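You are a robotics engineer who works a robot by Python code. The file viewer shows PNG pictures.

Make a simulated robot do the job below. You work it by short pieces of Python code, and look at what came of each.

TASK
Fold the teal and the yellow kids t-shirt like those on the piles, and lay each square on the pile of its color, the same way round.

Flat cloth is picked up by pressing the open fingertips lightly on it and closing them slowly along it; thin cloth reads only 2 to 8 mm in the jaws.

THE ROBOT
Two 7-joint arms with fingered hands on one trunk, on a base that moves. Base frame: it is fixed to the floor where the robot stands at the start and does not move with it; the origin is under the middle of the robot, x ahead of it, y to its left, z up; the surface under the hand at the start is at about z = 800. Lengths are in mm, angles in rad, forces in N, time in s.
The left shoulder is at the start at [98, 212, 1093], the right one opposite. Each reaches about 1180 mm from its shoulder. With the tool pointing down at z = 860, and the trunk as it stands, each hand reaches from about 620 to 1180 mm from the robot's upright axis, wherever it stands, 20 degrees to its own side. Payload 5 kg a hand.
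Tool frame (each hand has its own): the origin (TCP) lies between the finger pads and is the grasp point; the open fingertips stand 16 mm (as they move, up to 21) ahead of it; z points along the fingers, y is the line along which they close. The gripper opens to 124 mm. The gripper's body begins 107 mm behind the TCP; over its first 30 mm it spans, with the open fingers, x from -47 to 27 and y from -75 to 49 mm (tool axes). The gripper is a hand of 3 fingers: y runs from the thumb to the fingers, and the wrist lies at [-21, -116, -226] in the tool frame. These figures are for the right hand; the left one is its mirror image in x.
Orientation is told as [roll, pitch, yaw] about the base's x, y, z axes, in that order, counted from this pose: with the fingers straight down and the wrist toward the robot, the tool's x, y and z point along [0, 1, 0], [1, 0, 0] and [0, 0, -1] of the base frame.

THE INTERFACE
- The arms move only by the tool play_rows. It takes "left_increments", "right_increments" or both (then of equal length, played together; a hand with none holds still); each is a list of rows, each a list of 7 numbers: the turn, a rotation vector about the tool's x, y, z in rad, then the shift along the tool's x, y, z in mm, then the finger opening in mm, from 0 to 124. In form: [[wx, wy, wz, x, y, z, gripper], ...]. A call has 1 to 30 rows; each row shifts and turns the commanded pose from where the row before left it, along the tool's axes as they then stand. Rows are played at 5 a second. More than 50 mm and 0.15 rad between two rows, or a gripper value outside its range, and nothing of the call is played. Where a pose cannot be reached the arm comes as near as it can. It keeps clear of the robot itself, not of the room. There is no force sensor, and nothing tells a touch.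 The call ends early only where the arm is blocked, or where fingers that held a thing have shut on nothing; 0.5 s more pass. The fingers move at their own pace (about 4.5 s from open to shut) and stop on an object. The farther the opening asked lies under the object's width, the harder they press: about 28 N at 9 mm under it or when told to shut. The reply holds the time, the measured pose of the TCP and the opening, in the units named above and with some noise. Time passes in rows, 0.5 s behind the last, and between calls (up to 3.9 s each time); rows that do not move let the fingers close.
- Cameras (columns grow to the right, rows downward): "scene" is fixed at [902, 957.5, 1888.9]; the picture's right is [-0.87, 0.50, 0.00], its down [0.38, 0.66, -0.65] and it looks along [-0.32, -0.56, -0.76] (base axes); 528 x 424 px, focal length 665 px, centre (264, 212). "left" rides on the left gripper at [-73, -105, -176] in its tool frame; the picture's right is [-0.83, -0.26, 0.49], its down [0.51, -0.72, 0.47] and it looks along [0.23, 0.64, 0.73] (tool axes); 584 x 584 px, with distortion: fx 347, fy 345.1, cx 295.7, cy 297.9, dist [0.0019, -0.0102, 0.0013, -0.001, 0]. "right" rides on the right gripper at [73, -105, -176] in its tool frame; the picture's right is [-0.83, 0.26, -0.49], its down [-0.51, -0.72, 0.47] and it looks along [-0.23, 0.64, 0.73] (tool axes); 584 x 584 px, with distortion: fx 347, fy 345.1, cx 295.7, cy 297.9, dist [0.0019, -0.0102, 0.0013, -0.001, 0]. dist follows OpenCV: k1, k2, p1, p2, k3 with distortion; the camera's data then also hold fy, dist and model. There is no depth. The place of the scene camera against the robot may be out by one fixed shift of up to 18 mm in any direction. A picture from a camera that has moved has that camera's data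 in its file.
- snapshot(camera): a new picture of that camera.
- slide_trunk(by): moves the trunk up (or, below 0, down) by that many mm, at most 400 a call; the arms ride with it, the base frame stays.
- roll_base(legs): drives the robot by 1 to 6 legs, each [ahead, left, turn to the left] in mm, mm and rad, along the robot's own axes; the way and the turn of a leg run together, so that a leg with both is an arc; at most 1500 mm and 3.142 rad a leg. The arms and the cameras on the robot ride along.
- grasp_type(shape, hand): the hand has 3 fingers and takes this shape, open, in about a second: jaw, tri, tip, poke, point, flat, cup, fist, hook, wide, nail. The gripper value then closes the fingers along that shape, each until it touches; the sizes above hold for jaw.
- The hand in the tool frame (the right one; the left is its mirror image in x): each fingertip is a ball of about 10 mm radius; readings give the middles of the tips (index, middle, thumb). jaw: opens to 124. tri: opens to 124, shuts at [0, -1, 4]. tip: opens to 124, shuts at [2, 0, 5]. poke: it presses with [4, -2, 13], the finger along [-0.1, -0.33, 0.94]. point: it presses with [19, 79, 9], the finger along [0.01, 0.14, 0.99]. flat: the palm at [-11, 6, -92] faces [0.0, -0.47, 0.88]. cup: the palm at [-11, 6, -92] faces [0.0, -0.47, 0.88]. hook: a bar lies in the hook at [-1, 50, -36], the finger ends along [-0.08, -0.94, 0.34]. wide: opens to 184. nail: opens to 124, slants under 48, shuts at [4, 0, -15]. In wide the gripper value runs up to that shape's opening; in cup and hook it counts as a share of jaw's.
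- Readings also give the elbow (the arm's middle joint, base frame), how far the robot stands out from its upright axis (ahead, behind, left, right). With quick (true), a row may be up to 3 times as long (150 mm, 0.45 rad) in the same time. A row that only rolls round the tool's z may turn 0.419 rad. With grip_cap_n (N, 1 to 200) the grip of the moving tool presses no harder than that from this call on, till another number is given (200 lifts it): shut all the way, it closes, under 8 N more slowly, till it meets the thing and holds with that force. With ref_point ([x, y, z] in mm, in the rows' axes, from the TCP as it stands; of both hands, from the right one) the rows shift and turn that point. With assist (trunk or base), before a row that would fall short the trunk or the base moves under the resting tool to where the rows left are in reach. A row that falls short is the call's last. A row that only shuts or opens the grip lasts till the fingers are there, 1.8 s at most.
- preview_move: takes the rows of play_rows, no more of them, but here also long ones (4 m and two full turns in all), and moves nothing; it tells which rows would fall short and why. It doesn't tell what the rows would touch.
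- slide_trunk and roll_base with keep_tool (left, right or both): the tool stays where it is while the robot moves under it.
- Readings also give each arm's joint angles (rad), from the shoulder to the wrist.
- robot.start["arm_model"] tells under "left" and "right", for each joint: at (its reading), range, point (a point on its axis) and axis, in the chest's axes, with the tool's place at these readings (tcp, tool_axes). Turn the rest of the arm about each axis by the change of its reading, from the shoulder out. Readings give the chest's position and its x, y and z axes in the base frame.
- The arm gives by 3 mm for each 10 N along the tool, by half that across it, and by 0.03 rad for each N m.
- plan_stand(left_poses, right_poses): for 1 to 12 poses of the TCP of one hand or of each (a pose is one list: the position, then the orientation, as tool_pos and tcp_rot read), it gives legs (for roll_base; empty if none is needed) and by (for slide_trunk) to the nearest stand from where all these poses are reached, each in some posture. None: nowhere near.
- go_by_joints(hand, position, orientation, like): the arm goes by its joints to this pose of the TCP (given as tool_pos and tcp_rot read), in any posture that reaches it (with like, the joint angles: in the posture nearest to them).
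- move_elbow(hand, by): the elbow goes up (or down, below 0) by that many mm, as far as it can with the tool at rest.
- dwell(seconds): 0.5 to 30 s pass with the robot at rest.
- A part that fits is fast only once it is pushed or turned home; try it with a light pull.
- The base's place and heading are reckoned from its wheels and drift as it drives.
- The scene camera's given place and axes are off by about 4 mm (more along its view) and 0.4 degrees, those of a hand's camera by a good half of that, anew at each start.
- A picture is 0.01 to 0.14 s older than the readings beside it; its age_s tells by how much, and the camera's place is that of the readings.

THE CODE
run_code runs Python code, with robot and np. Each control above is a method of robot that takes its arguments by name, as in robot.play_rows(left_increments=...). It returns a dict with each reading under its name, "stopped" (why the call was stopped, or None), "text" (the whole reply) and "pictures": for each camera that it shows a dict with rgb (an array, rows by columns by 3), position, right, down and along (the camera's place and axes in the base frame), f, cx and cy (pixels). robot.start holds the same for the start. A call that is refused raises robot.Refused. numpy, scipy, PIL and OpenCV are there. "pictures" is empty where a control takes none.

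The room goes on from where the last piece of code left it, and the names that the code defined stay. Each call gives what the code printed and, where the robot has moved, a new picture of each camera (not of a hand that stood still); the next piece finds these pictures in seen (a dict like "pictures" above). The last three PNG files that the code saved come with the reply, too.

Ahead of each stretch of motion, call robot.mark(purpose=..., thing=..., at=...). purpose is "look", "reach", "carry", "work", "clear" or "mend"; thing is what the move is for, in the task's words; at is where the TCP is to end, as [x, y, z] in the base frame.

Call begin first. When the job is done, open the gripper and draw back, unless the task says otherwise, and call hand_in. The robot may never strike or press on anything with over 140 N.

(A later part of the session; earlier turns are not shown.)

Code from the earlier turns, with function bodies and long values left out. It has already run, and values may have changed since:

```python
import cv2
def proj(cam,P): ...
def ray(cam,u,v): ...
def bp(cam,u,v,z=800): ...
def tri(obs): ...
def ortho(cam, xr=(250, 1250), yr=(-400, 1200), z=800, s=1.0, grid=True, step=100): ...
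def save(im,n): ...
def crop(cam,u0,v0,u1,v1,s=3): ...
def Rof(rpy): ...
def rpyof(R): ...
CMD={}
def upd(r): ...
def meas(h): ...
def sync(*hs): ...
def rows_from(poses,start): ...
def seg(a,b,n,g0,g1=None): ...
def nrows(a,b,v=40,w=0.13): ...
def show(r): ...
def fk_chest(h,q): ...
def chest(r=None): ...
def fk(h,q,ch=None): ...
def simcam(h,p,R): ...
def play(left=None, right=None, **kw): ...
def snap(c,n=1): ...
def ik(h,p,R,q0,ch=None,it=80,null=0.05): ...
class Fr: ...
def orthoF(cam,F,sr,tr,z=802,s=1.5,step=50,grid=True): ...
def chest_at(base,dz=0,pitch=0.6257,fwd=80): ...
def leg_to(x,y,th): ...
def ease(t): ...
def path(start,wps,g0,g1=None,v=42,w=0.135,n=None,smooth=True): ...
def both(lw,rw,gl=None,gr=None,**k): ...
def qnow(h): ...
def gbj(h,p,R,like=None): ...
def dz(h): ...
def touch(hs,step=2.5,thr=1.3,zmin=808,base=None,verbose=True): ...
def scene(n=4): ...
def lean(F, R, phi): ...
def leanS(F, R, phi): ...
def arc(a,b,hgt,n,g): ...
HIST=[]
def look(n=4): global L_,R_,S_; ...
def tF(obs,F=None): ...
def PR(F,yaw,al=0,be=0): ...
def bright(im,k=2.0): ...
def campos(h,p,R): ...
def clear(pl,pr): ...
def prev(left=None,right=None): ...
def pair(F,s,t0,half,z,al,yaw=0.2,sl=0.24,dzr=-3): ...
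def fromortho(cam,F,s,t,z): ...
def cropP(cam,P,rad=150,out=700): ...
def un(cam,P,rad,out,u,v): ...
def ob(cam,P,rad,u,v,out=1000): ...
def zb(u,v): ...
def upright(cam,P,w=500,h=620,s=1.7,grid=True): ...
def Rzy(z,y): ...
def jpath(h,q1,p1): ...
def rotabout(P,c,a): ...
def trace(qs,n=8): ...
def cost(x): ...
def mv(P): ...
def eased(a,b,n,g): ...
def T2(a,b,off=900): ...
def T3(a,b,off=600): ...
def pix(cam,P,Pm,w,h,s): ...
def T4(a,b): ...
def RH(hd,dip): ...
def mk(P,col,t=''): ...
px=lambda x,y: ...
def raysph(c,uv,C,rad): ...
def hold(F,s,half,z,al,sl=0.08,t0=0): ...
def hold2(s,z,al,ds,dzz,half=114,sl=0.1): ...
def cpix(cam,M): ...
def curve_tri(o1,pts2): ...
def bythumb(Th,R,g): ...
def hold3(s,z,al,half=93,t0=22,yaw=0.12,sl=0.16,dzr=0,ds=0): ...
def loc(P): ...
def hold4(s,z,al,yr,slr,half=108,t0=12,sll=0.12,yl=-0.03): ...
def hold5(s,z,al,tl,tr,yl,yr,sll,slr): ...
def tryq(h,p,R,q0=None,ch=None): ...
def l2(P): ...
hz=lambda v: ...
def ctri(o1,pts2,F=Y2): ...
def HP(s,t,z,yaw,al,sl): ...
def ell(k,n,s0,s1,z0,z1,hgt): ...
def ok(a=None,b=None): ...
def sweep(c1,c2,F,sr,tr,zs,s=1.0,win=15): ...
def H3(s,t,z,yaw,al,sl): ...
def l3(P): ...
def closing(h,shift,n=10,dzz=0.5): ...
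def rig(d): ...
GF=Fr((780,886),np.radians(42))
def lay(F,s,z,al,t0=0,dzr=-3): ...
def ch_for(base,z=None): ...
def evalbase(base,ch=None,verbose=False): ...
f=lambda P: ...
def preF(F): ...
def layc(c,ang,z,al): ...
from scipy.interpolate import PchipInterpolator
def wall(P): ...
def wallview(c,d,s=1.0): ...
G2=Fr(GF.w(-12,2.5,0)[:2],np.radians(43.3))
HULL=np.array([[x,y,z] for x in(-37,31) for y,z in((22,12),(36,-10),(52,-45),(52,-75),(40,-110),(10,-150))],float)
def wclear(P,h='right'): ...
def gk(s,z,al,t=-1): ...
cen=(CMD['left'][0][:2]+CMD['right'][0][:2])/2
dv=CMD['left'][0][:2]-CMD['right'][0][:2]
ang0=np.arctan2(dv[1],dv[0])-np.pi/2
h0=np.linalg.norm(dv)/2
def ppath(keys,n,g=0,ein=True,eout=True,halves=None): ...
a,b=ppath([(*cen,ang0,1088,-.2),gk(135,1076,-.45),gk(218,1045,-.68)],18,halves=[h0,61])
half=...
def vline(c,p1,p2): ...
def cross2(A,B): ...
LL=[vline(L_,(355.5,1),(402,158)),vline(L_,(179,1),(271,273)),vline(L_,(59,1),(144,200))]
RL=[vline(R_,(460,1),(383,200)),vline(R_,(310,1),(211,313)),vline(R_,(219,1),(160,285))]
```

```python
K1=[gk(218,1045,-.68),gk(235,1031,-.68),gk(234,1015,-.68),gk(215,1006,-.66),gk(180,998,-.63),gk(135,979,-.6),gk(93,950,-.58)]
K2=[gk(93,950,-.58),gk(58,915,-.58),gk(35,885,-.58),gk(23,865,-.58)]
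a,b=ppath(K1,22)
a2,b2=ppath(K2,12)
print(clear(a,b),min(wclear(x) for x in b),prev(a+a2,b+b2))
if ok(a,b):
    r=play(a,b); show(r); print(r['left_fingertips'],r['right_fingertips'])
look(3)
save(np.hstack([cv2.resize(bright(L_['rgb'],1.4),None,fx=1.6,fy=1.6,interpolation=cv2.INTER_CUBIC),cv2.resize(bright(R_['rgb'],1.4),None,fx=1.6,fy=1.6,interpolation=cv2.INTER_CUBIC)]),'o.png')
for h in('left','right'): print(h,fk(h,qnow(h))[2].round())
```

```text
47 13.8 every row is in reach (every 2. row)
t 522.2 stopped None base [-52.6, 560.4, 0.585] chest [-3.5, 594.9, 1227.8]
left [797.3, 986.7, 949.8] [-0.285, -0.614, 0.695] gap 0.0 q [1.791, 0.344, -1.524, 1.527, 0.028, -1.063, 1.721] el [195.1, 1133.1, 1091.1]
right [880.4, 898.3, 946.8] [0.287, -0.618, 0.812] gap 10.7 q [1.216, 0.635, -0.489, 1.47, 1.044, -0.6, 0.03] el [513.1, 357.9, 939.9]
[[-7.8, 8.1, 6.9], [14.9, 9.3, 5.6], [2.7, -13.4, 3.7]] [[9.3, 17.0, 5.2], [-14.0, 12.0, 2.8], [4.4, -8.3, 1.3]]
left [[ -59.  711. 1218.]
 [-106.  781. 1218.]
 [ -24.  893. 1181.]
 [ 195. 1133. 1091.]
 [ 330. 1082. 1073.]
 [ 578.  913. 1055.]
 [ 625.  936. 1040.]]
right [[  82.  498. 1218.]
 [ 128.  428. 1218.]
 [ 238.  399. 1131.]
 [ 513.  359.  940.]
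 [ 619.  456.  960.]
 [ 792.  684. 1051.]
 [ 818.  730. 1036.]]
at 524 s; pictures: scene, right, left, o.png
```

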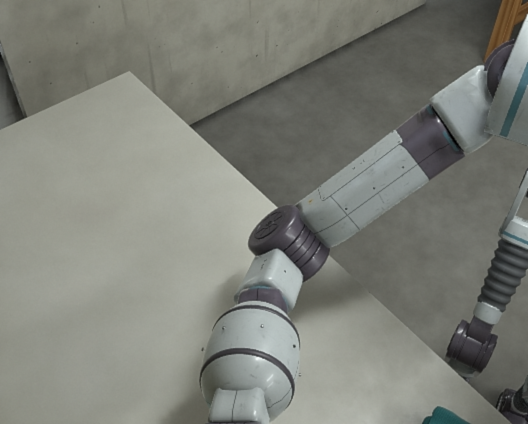

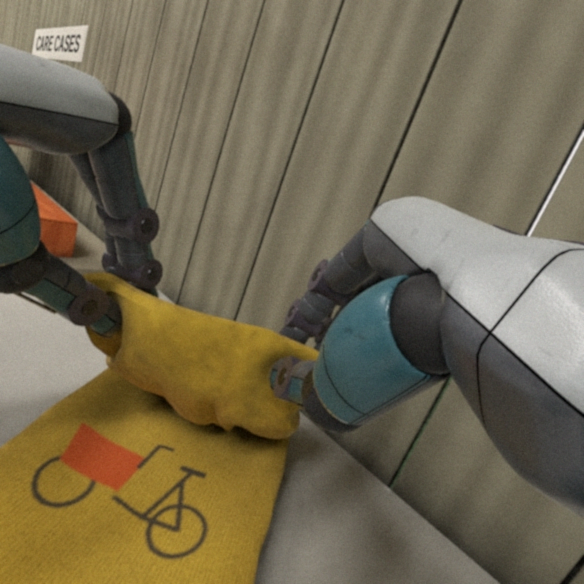

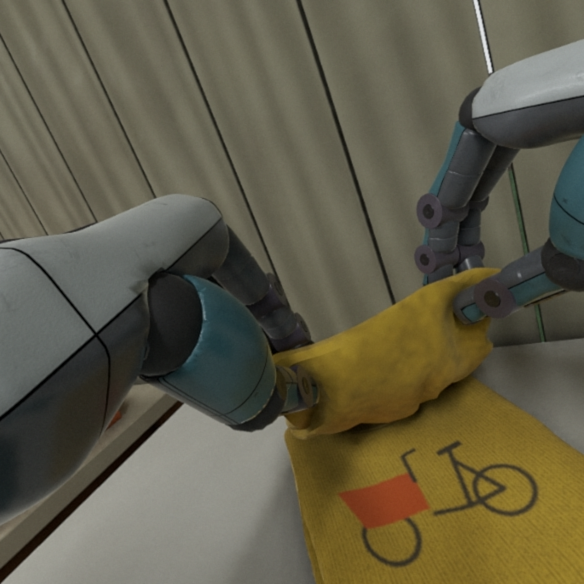

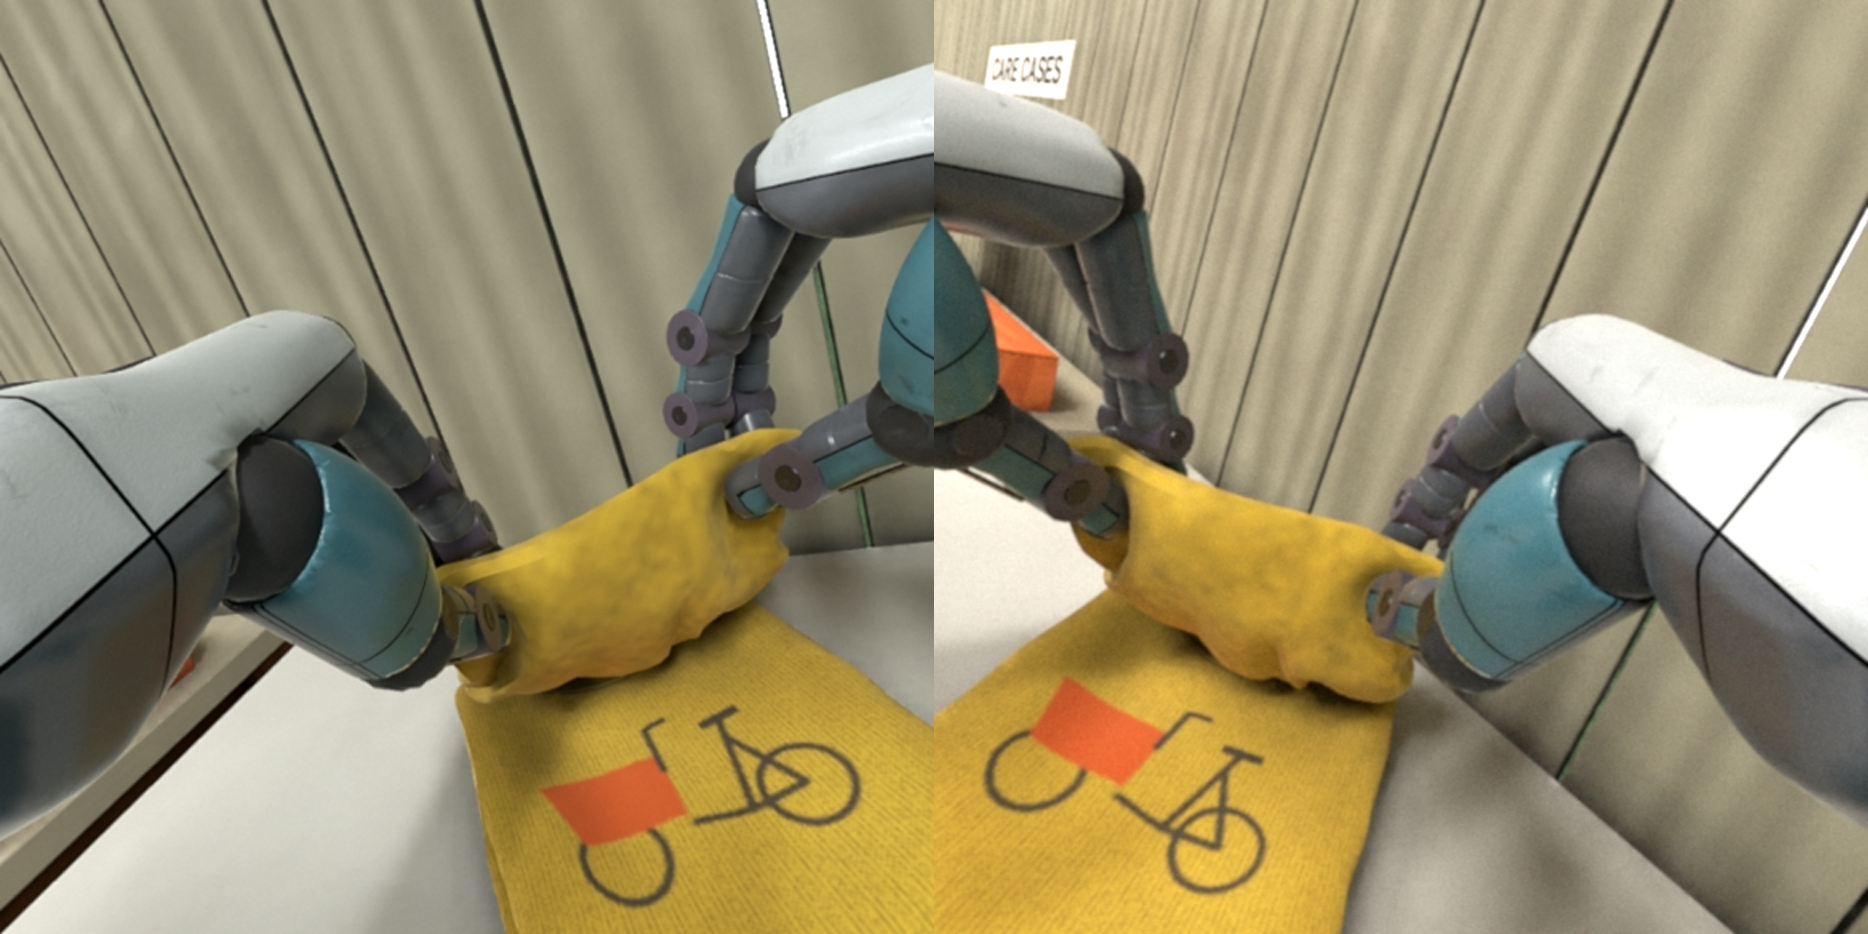

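```python
save(np.hstack([bright(orthoF(c,G2,(0,300),(-150,150),836,2.5),1.3) for c in (L_,R_)]),'w.png')
r=upd(robot.move_elbow(hand='right',by=80)); show(r); print(dz('right'),r['right_fingertips'])
```

```text
t 527.4 stopped None base [-52.6, 560.3, 0.585] chest [-3.6, 594.8, 1226.7]
left [796.4, 986.7, 949.8] [-0.285, -0.614, 0.695] gap 0.0 q [1.792, 0.346, -1.522, 1.531, 0.03, -1.065, 1.719] el [194.1, 1133.1, 1090.0]
right [879.9, 898.6, 947.3] [0.284, -0.618, 0.813] gap 10.7 q [1.396, 0.803, -0.862, 1.471, 1.077, -0.4, 0.265] el [547.9, 316.1, 1014.9]
0.2999999999999545 [[9.3, 17.0, 5.2], [-14.0, 12.0, 2.8], [4.4, -8.3, 1.3]]
at 528 s; pictures: scene, w.png
```

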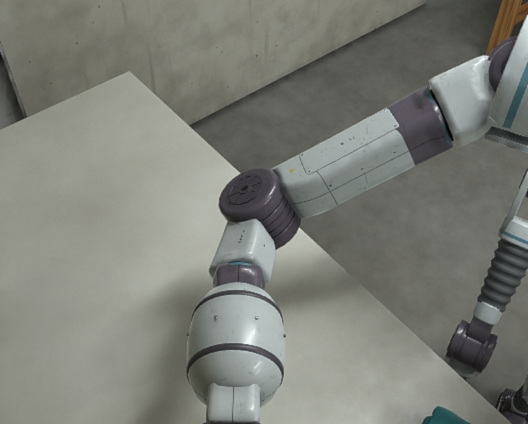

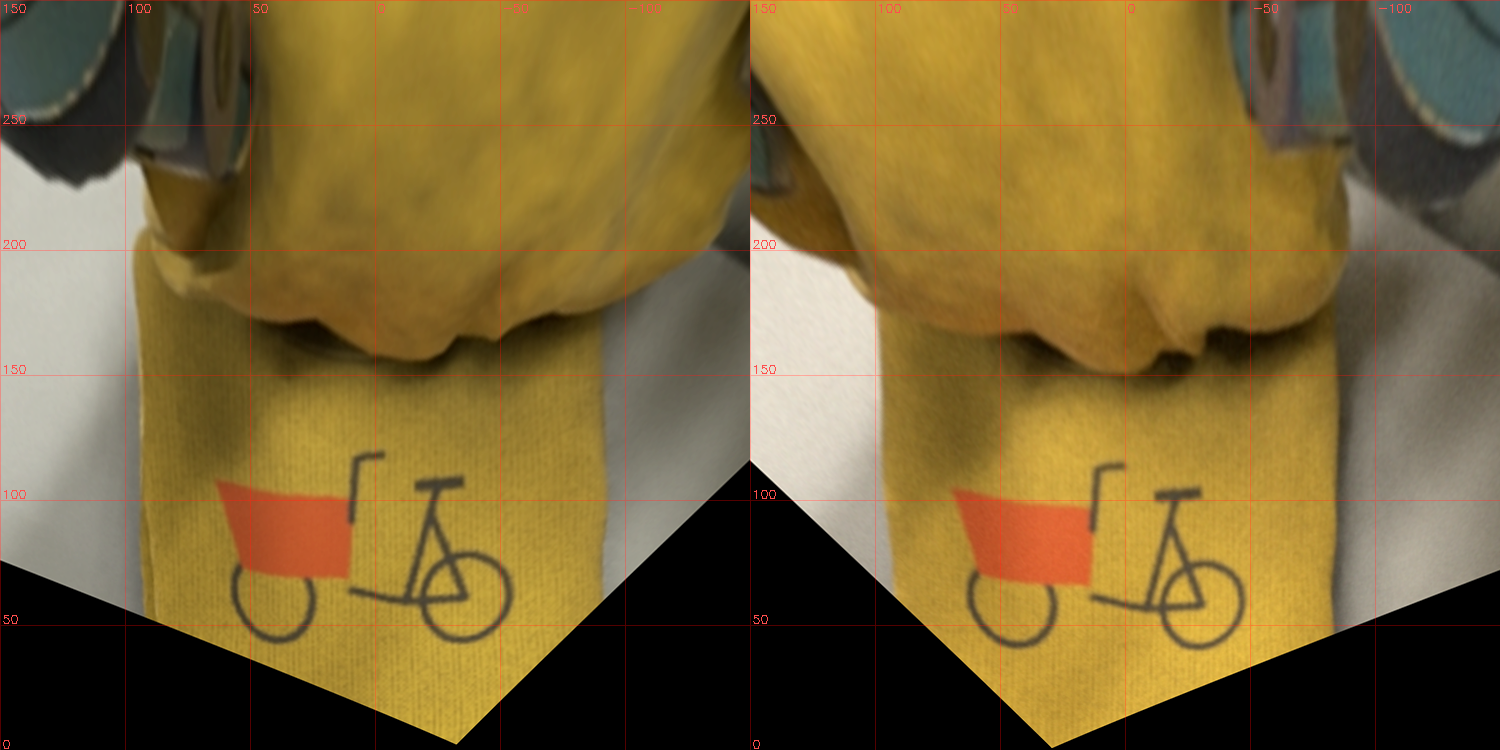

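```python
K2=[gk(93,950,-.58),gk(58,915,-.56,0),gk(35,886,-.54,1),gk(23,866,-.53,1)]
a,b=ppath(K2,12)
robot.mark(purpose='carry',thing='yellow kids t-shirt',at=[float(x) for x in a[-1][0]])
if ok(a,b):
    r=play(a,b); show(r); print(r['left_fingertips'],r['right_fingertips'],dz('left'),dz('right'))
look(3)
save(np.hstack([cv2.resize(bright(L_['rgb'],1.4),None,fx=1.6,fy=1.6,interpolation=cv2.INTER_CUBIC),cv2.resize(bright(R_['rgb'],1.4),None,fx=1.6,fy=1.6,interpolation=cv2.INTER_CUBIC)]),'o.png')
for h in('left','right'): print(h,fk(h,qnow(h))[2][3:].round())
save(np.hstack([bright(orthoF(c,G2,(-60,260),(-150,150),836,2.5),1.3) for c in (L_,R_)]),'w.png')
```

```text
t 530.6 stopped None base [-52.6, 560.3, 0.585] chest [-4.4, 594.3, 1227.0]
left [743.8, 940.4, 871.0] [-0.278, -0.571, 0.682] gap 0.0 q [1.684, 0.363, -1.56, 1.639, -0.059, -1.148, 1.78] el [174.1, 1130.0, 1043.1]
right [827.0, 851.4, 865.1] [0.277, -0.578, 0.828] gap 10.4 q [1.21, 0.878, -0.824, 1.595, 0.972, -0.346, 0.342] el [514.1, 261.9, 984.8]
[[-7.8, 8.1, 6.9], [14.9, 9.3, 5.6], [2.7, -13.4, 3.7]] [[9.3, 17.0, 5.2], [-14.0, 12.0, 2.8], [5.3, -9.3, 0.3]] 5.0 2.1000000000000227
left [[ 173. 1129. 1043.]
 [ 301. 1064. 1016.]
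 [ 528.  870.  986.]
 [ 575.  892.  968.]]
right [[513. 262. 986.]
 [606. 373. 972.]
 [744. 640. 979.]
 [769. 685. 961.]]
at 532 s; pictures: scene, right, left, o.png, w.png
```

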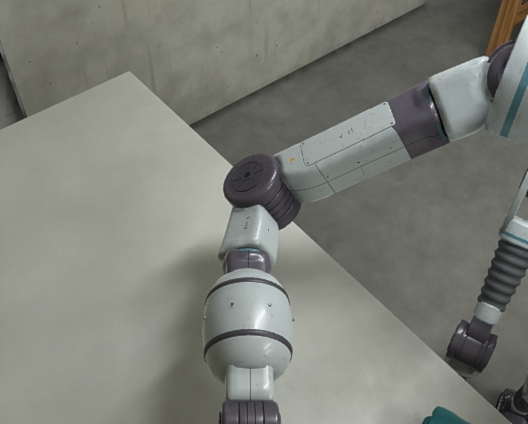

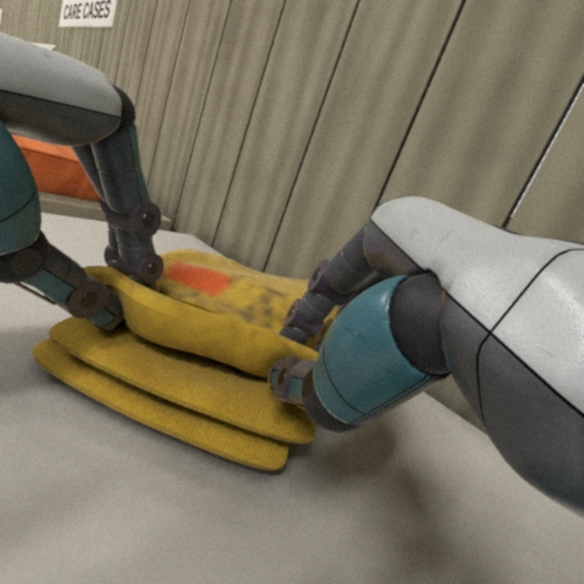

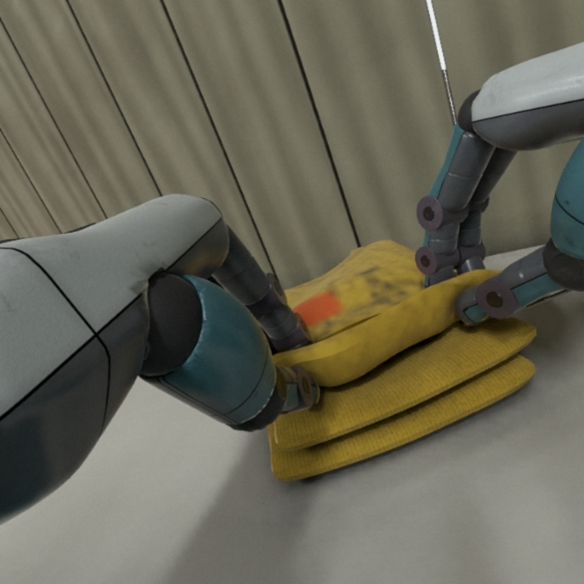

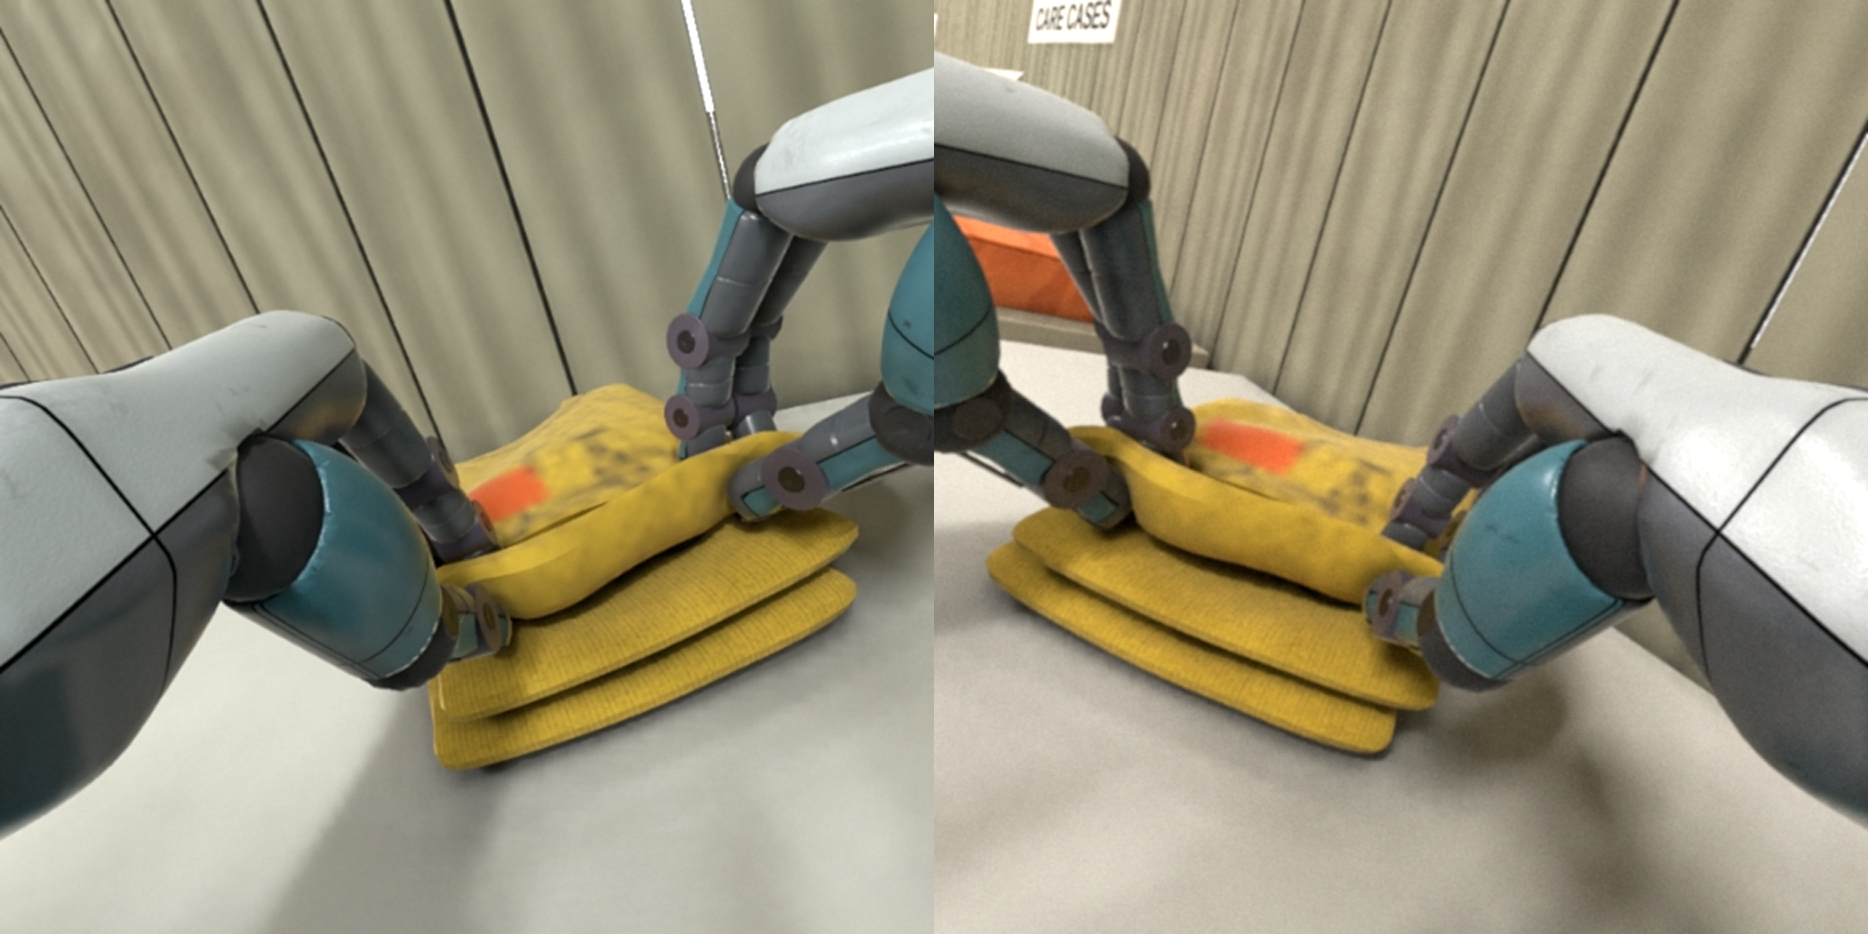

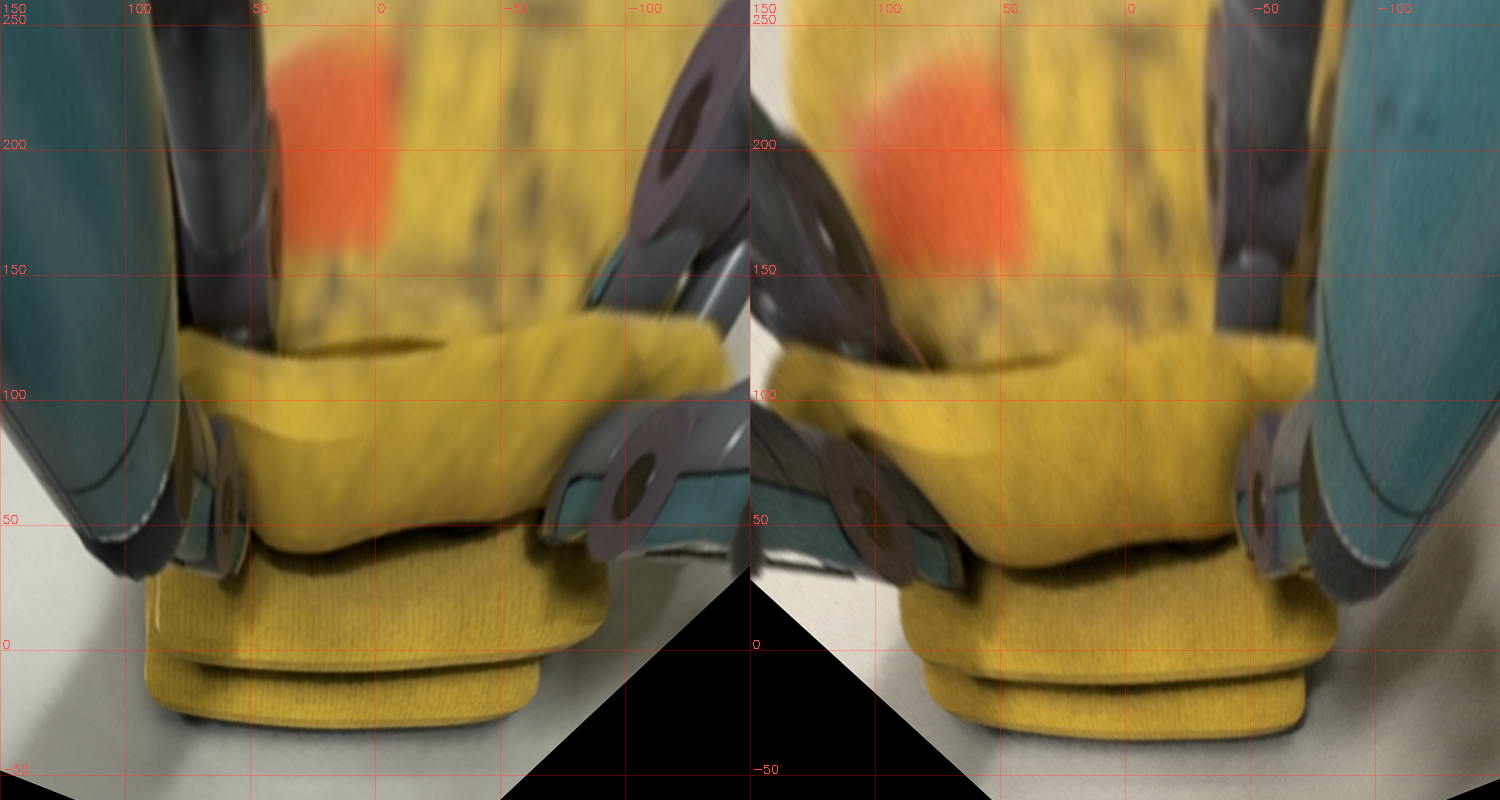

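```python
for nm,(l,r_) in dict(tr=((531,466),(369,441)),br=((551,497),(361,474))).items():
    print(nm,tF([(L_,l[0]/1.6,l[1]/1.6),(R_,r_[0]/1.6,r_[1]/1.6)],G2))
Lp,Rp=HIST[-2][1:]
for nm,(l,r_) in dict(tr=((661,758),(1164-934,733)),br=((687,813),(1122-934,786))).items():
    print('pile',nm,tF([(Lp,l[0]/1.6,l[1]/1.6),(Rp,r_[0]/1.6,r_[1]/1.6)],G2))
save(np.hstack([bright(orthoF(c,G2,(-40,260),(-150,150),868,2.5),1.3) for c in (L_,R_)]),'w.png')
```

```text
tr (array([ 83.2,  12.6, 886.1]), array([0.9, 0.9]))
br (array([ 76.4,   9.6, 870.6]), array([0.2, 0.2]))
pile tr (array([ 85.2,  10.3, 848.1]), array([0.4, 0.4]))
pile br (array([ 62.5,  12.1, 841.5]), array([1.1, 1.1]))
at 532 s; pictures: w.png
```

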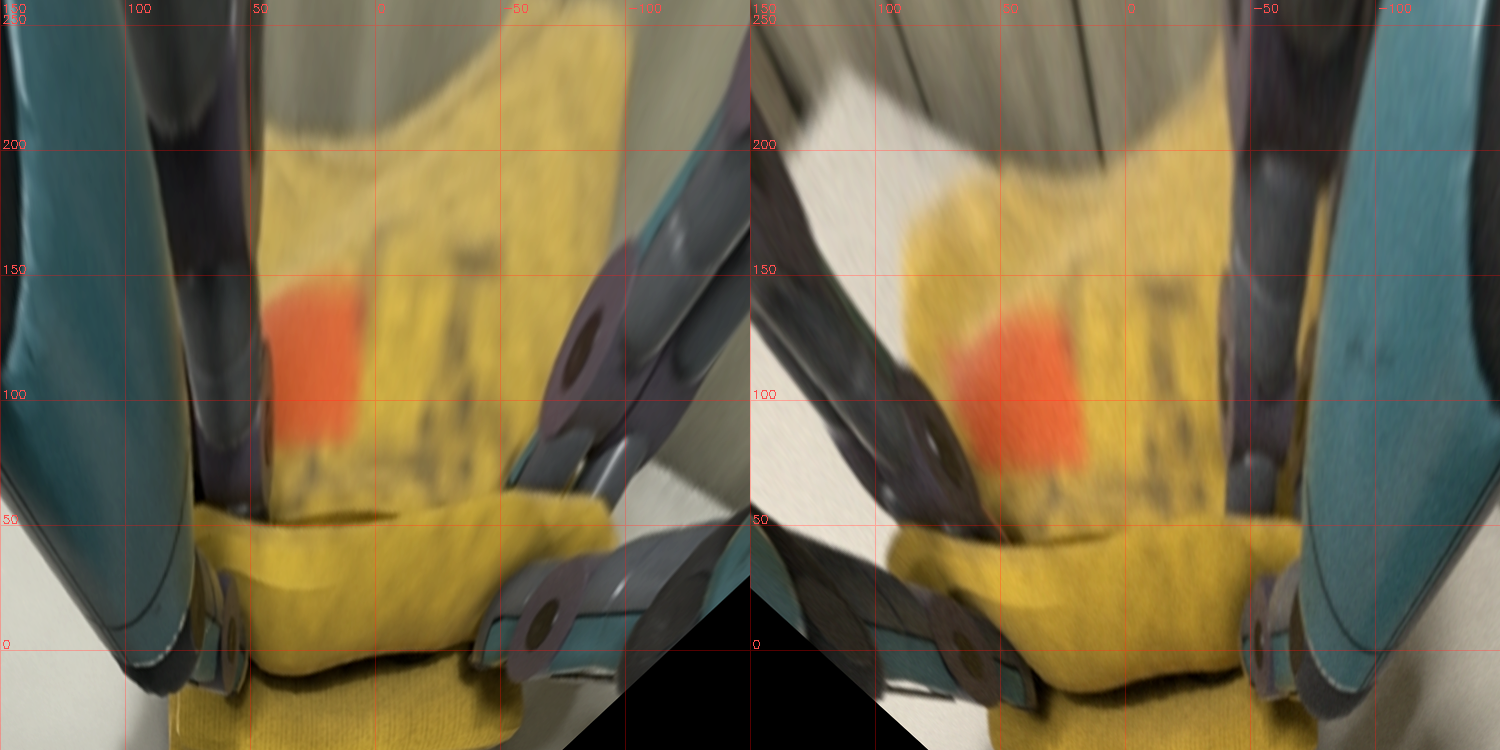

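```python
def gp(s,z,al,t=1,hh=61): return pair(G2,s,t,hh,z,al,yaw=.22,sl=.24,dzr=-4)
P1=gp(20,875,-.48); a,b=both([P1[0]],[P1[1]],24,24,n=6)
a+=[a[-1]]; b+=[b[-1]]
P2=gp(-30,874,-.42); a+=seg(a[-1][:2],P2[0],7,24); b+=seg(b[-1][:2],P2[1],7,24)
P3=gp(-42,895,-.38); P4=gp(-10,950,-.25,hh=72); P5=gp(70,985,-.08,hh=85)
a3=path(a[-1][:2],[P3[0],P4[0],P5[0]],24,24,n=9); b3=path(b[-1][:2],[P3[1],P4[1],P5[1]],24,24,n=9)
print(clear(a+a3,b+b3),prev(a+a3,b+b3))
robot.mark(purpose='clear',thing='yellow kids t-shirt',at=[float(x) for x in P5[0][0]])
if ok(a,b):
    r=play(a,b); show(r); print(dz('left'),dz('right'))
look(3)
save(np.hstack([cv2.resize(bright(L_['rgb'],1.4),None,fx=1.6,fy=1.6,interpolation=cv2.INTER_CUBIC),cv2.resize(bright(R_['rgb'],1.4),None,fx=1.6,fy=1.6,interpolation=cv2.INTER_CUBIC)]),'o.png')
for h in('left','right'): print(h,fk(h,qnow(h))[2][3:].round())
```

```text
55 every row is in reach
t 540.3 stopped None base [-52.6, 560.3, 0.585] chest [-3.7, 594.8, 1227.9]
left [705.1, 904.4, 873.8] [-0.26, -0.463, 0.643] gap 21.8 q [1.7, 0.387, -1.559, 1.759, 0.079, -1.216, 1.728] el [167.1, 1138.9, 1052.0]
right [789.8, 814.7, 869.3] [0.257, -0.459, 0.869] gap 23.7 q [1.206, 0.976, -0.84, 1.717, 1.025, -0.468, 0.368] el [509.9, 224.1, 1012.9]
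-0.20000000000004547 -0.7000000000000455
left [[ 168. 1139. 1052.]
 [ 290. 1062. 1031.]
 [ 499.  847. 1012.]
 [ 545.  867.  989.]]
right [[ 510.  224. 1013.]
 [ 598.  339. 1001.]
 [ 721.  613. 1008.]
 [ 744.  657.  984.]]
at 542 s; pictures: scene, right, left, o.png
```

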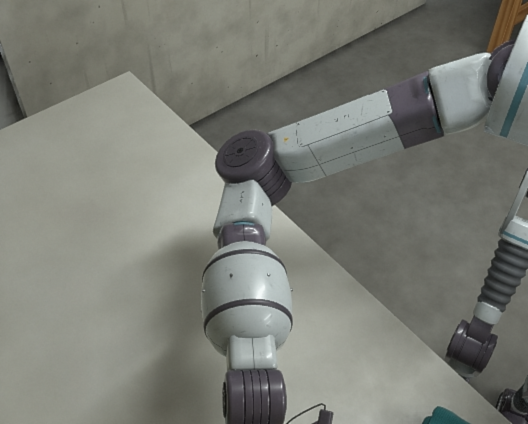

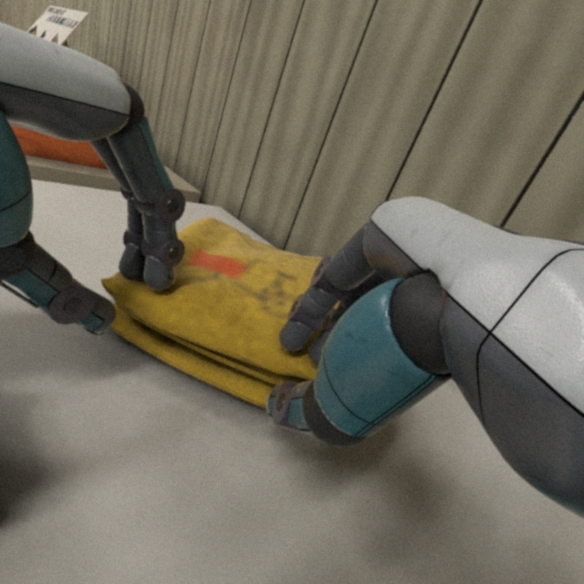

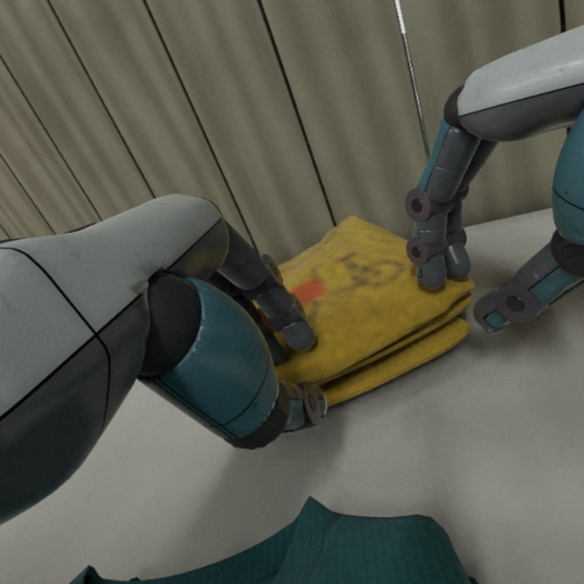

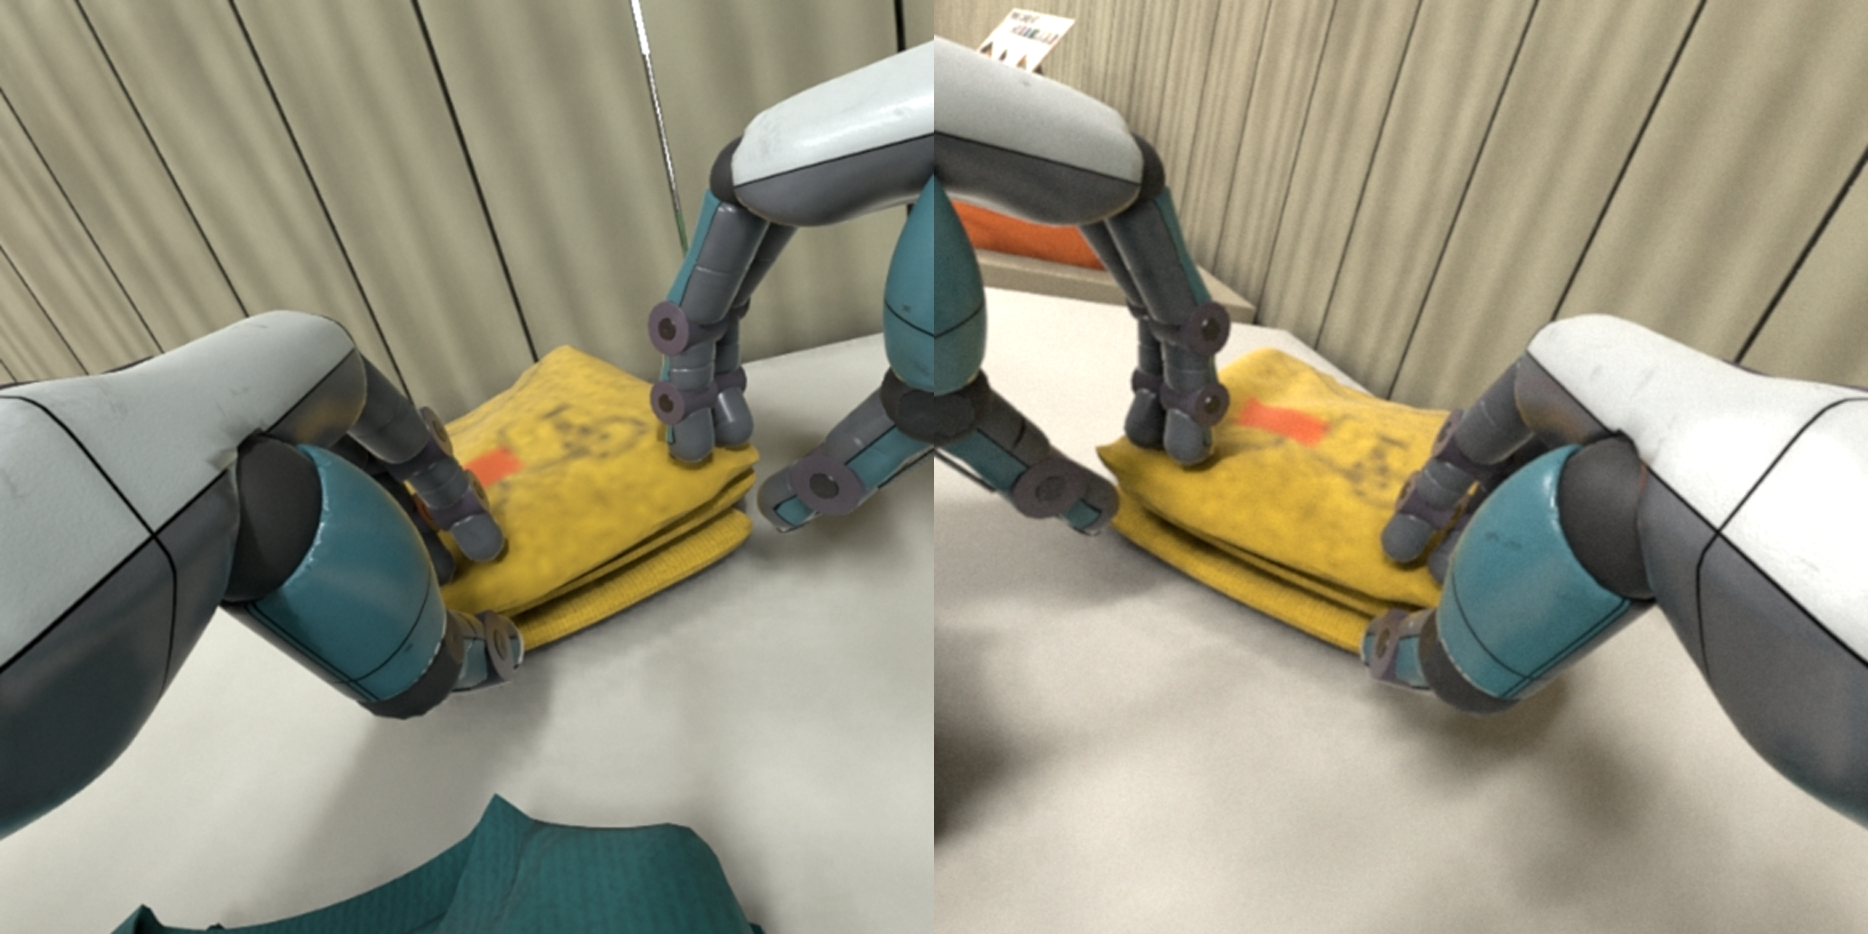

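```python
P3=gp(-33,897,-.38); P4=gp(0,950,-.25,hh=76); P5=gp(95,985,-.08,hh=100)
a,b=both([P3[0],P4[0],P5[0]],[P3[1],P4[1],P5[1]],24,24,n=9)
if ok(a,b):
    r=play(a,b); show(r)
look(8)
save(np.hstack([cv2.resize(bright(L_['rgb'],1.4),None,fx=1.6,fy=1.6,interpolation=cv2.INTER_CUBIC),cv2.resize(bright(R_['rgb'],1.4),None,fx=1.6,fy=1.6,interpolation=cv2.INTER_CUBIC)]),'o.png')
save(np.hstack([bright(orthoF(c,G2,(-60,260),(-150,150),860,2.5),1.3) for c in (L_,R_)]),'w.png')
```

```text
t 548.8 stopped None base [-52.6, 560.4, 0.585] chest [-3.3, 595.2, 1227.2]
left [770.2, 1018.6, 985.0] [-0.242, -0.129, 0.56] gap 21.8 q [1.937, 0.382, -1.433, 1.398, 0.853, -1.044, 1.187] el [192.9, 1151.9, 1160.1]
right [906.6, 873.2, 979.5] [0.237, -0.127, 0.953] gap 23.7 q [1.695, 0.695, -0.929, 1.155, 1.401, -1.03, -0.03] el [590.0, 393.0, 1093.8]
at 549 s; pictures: scene, right, left, o.png, w.png
```

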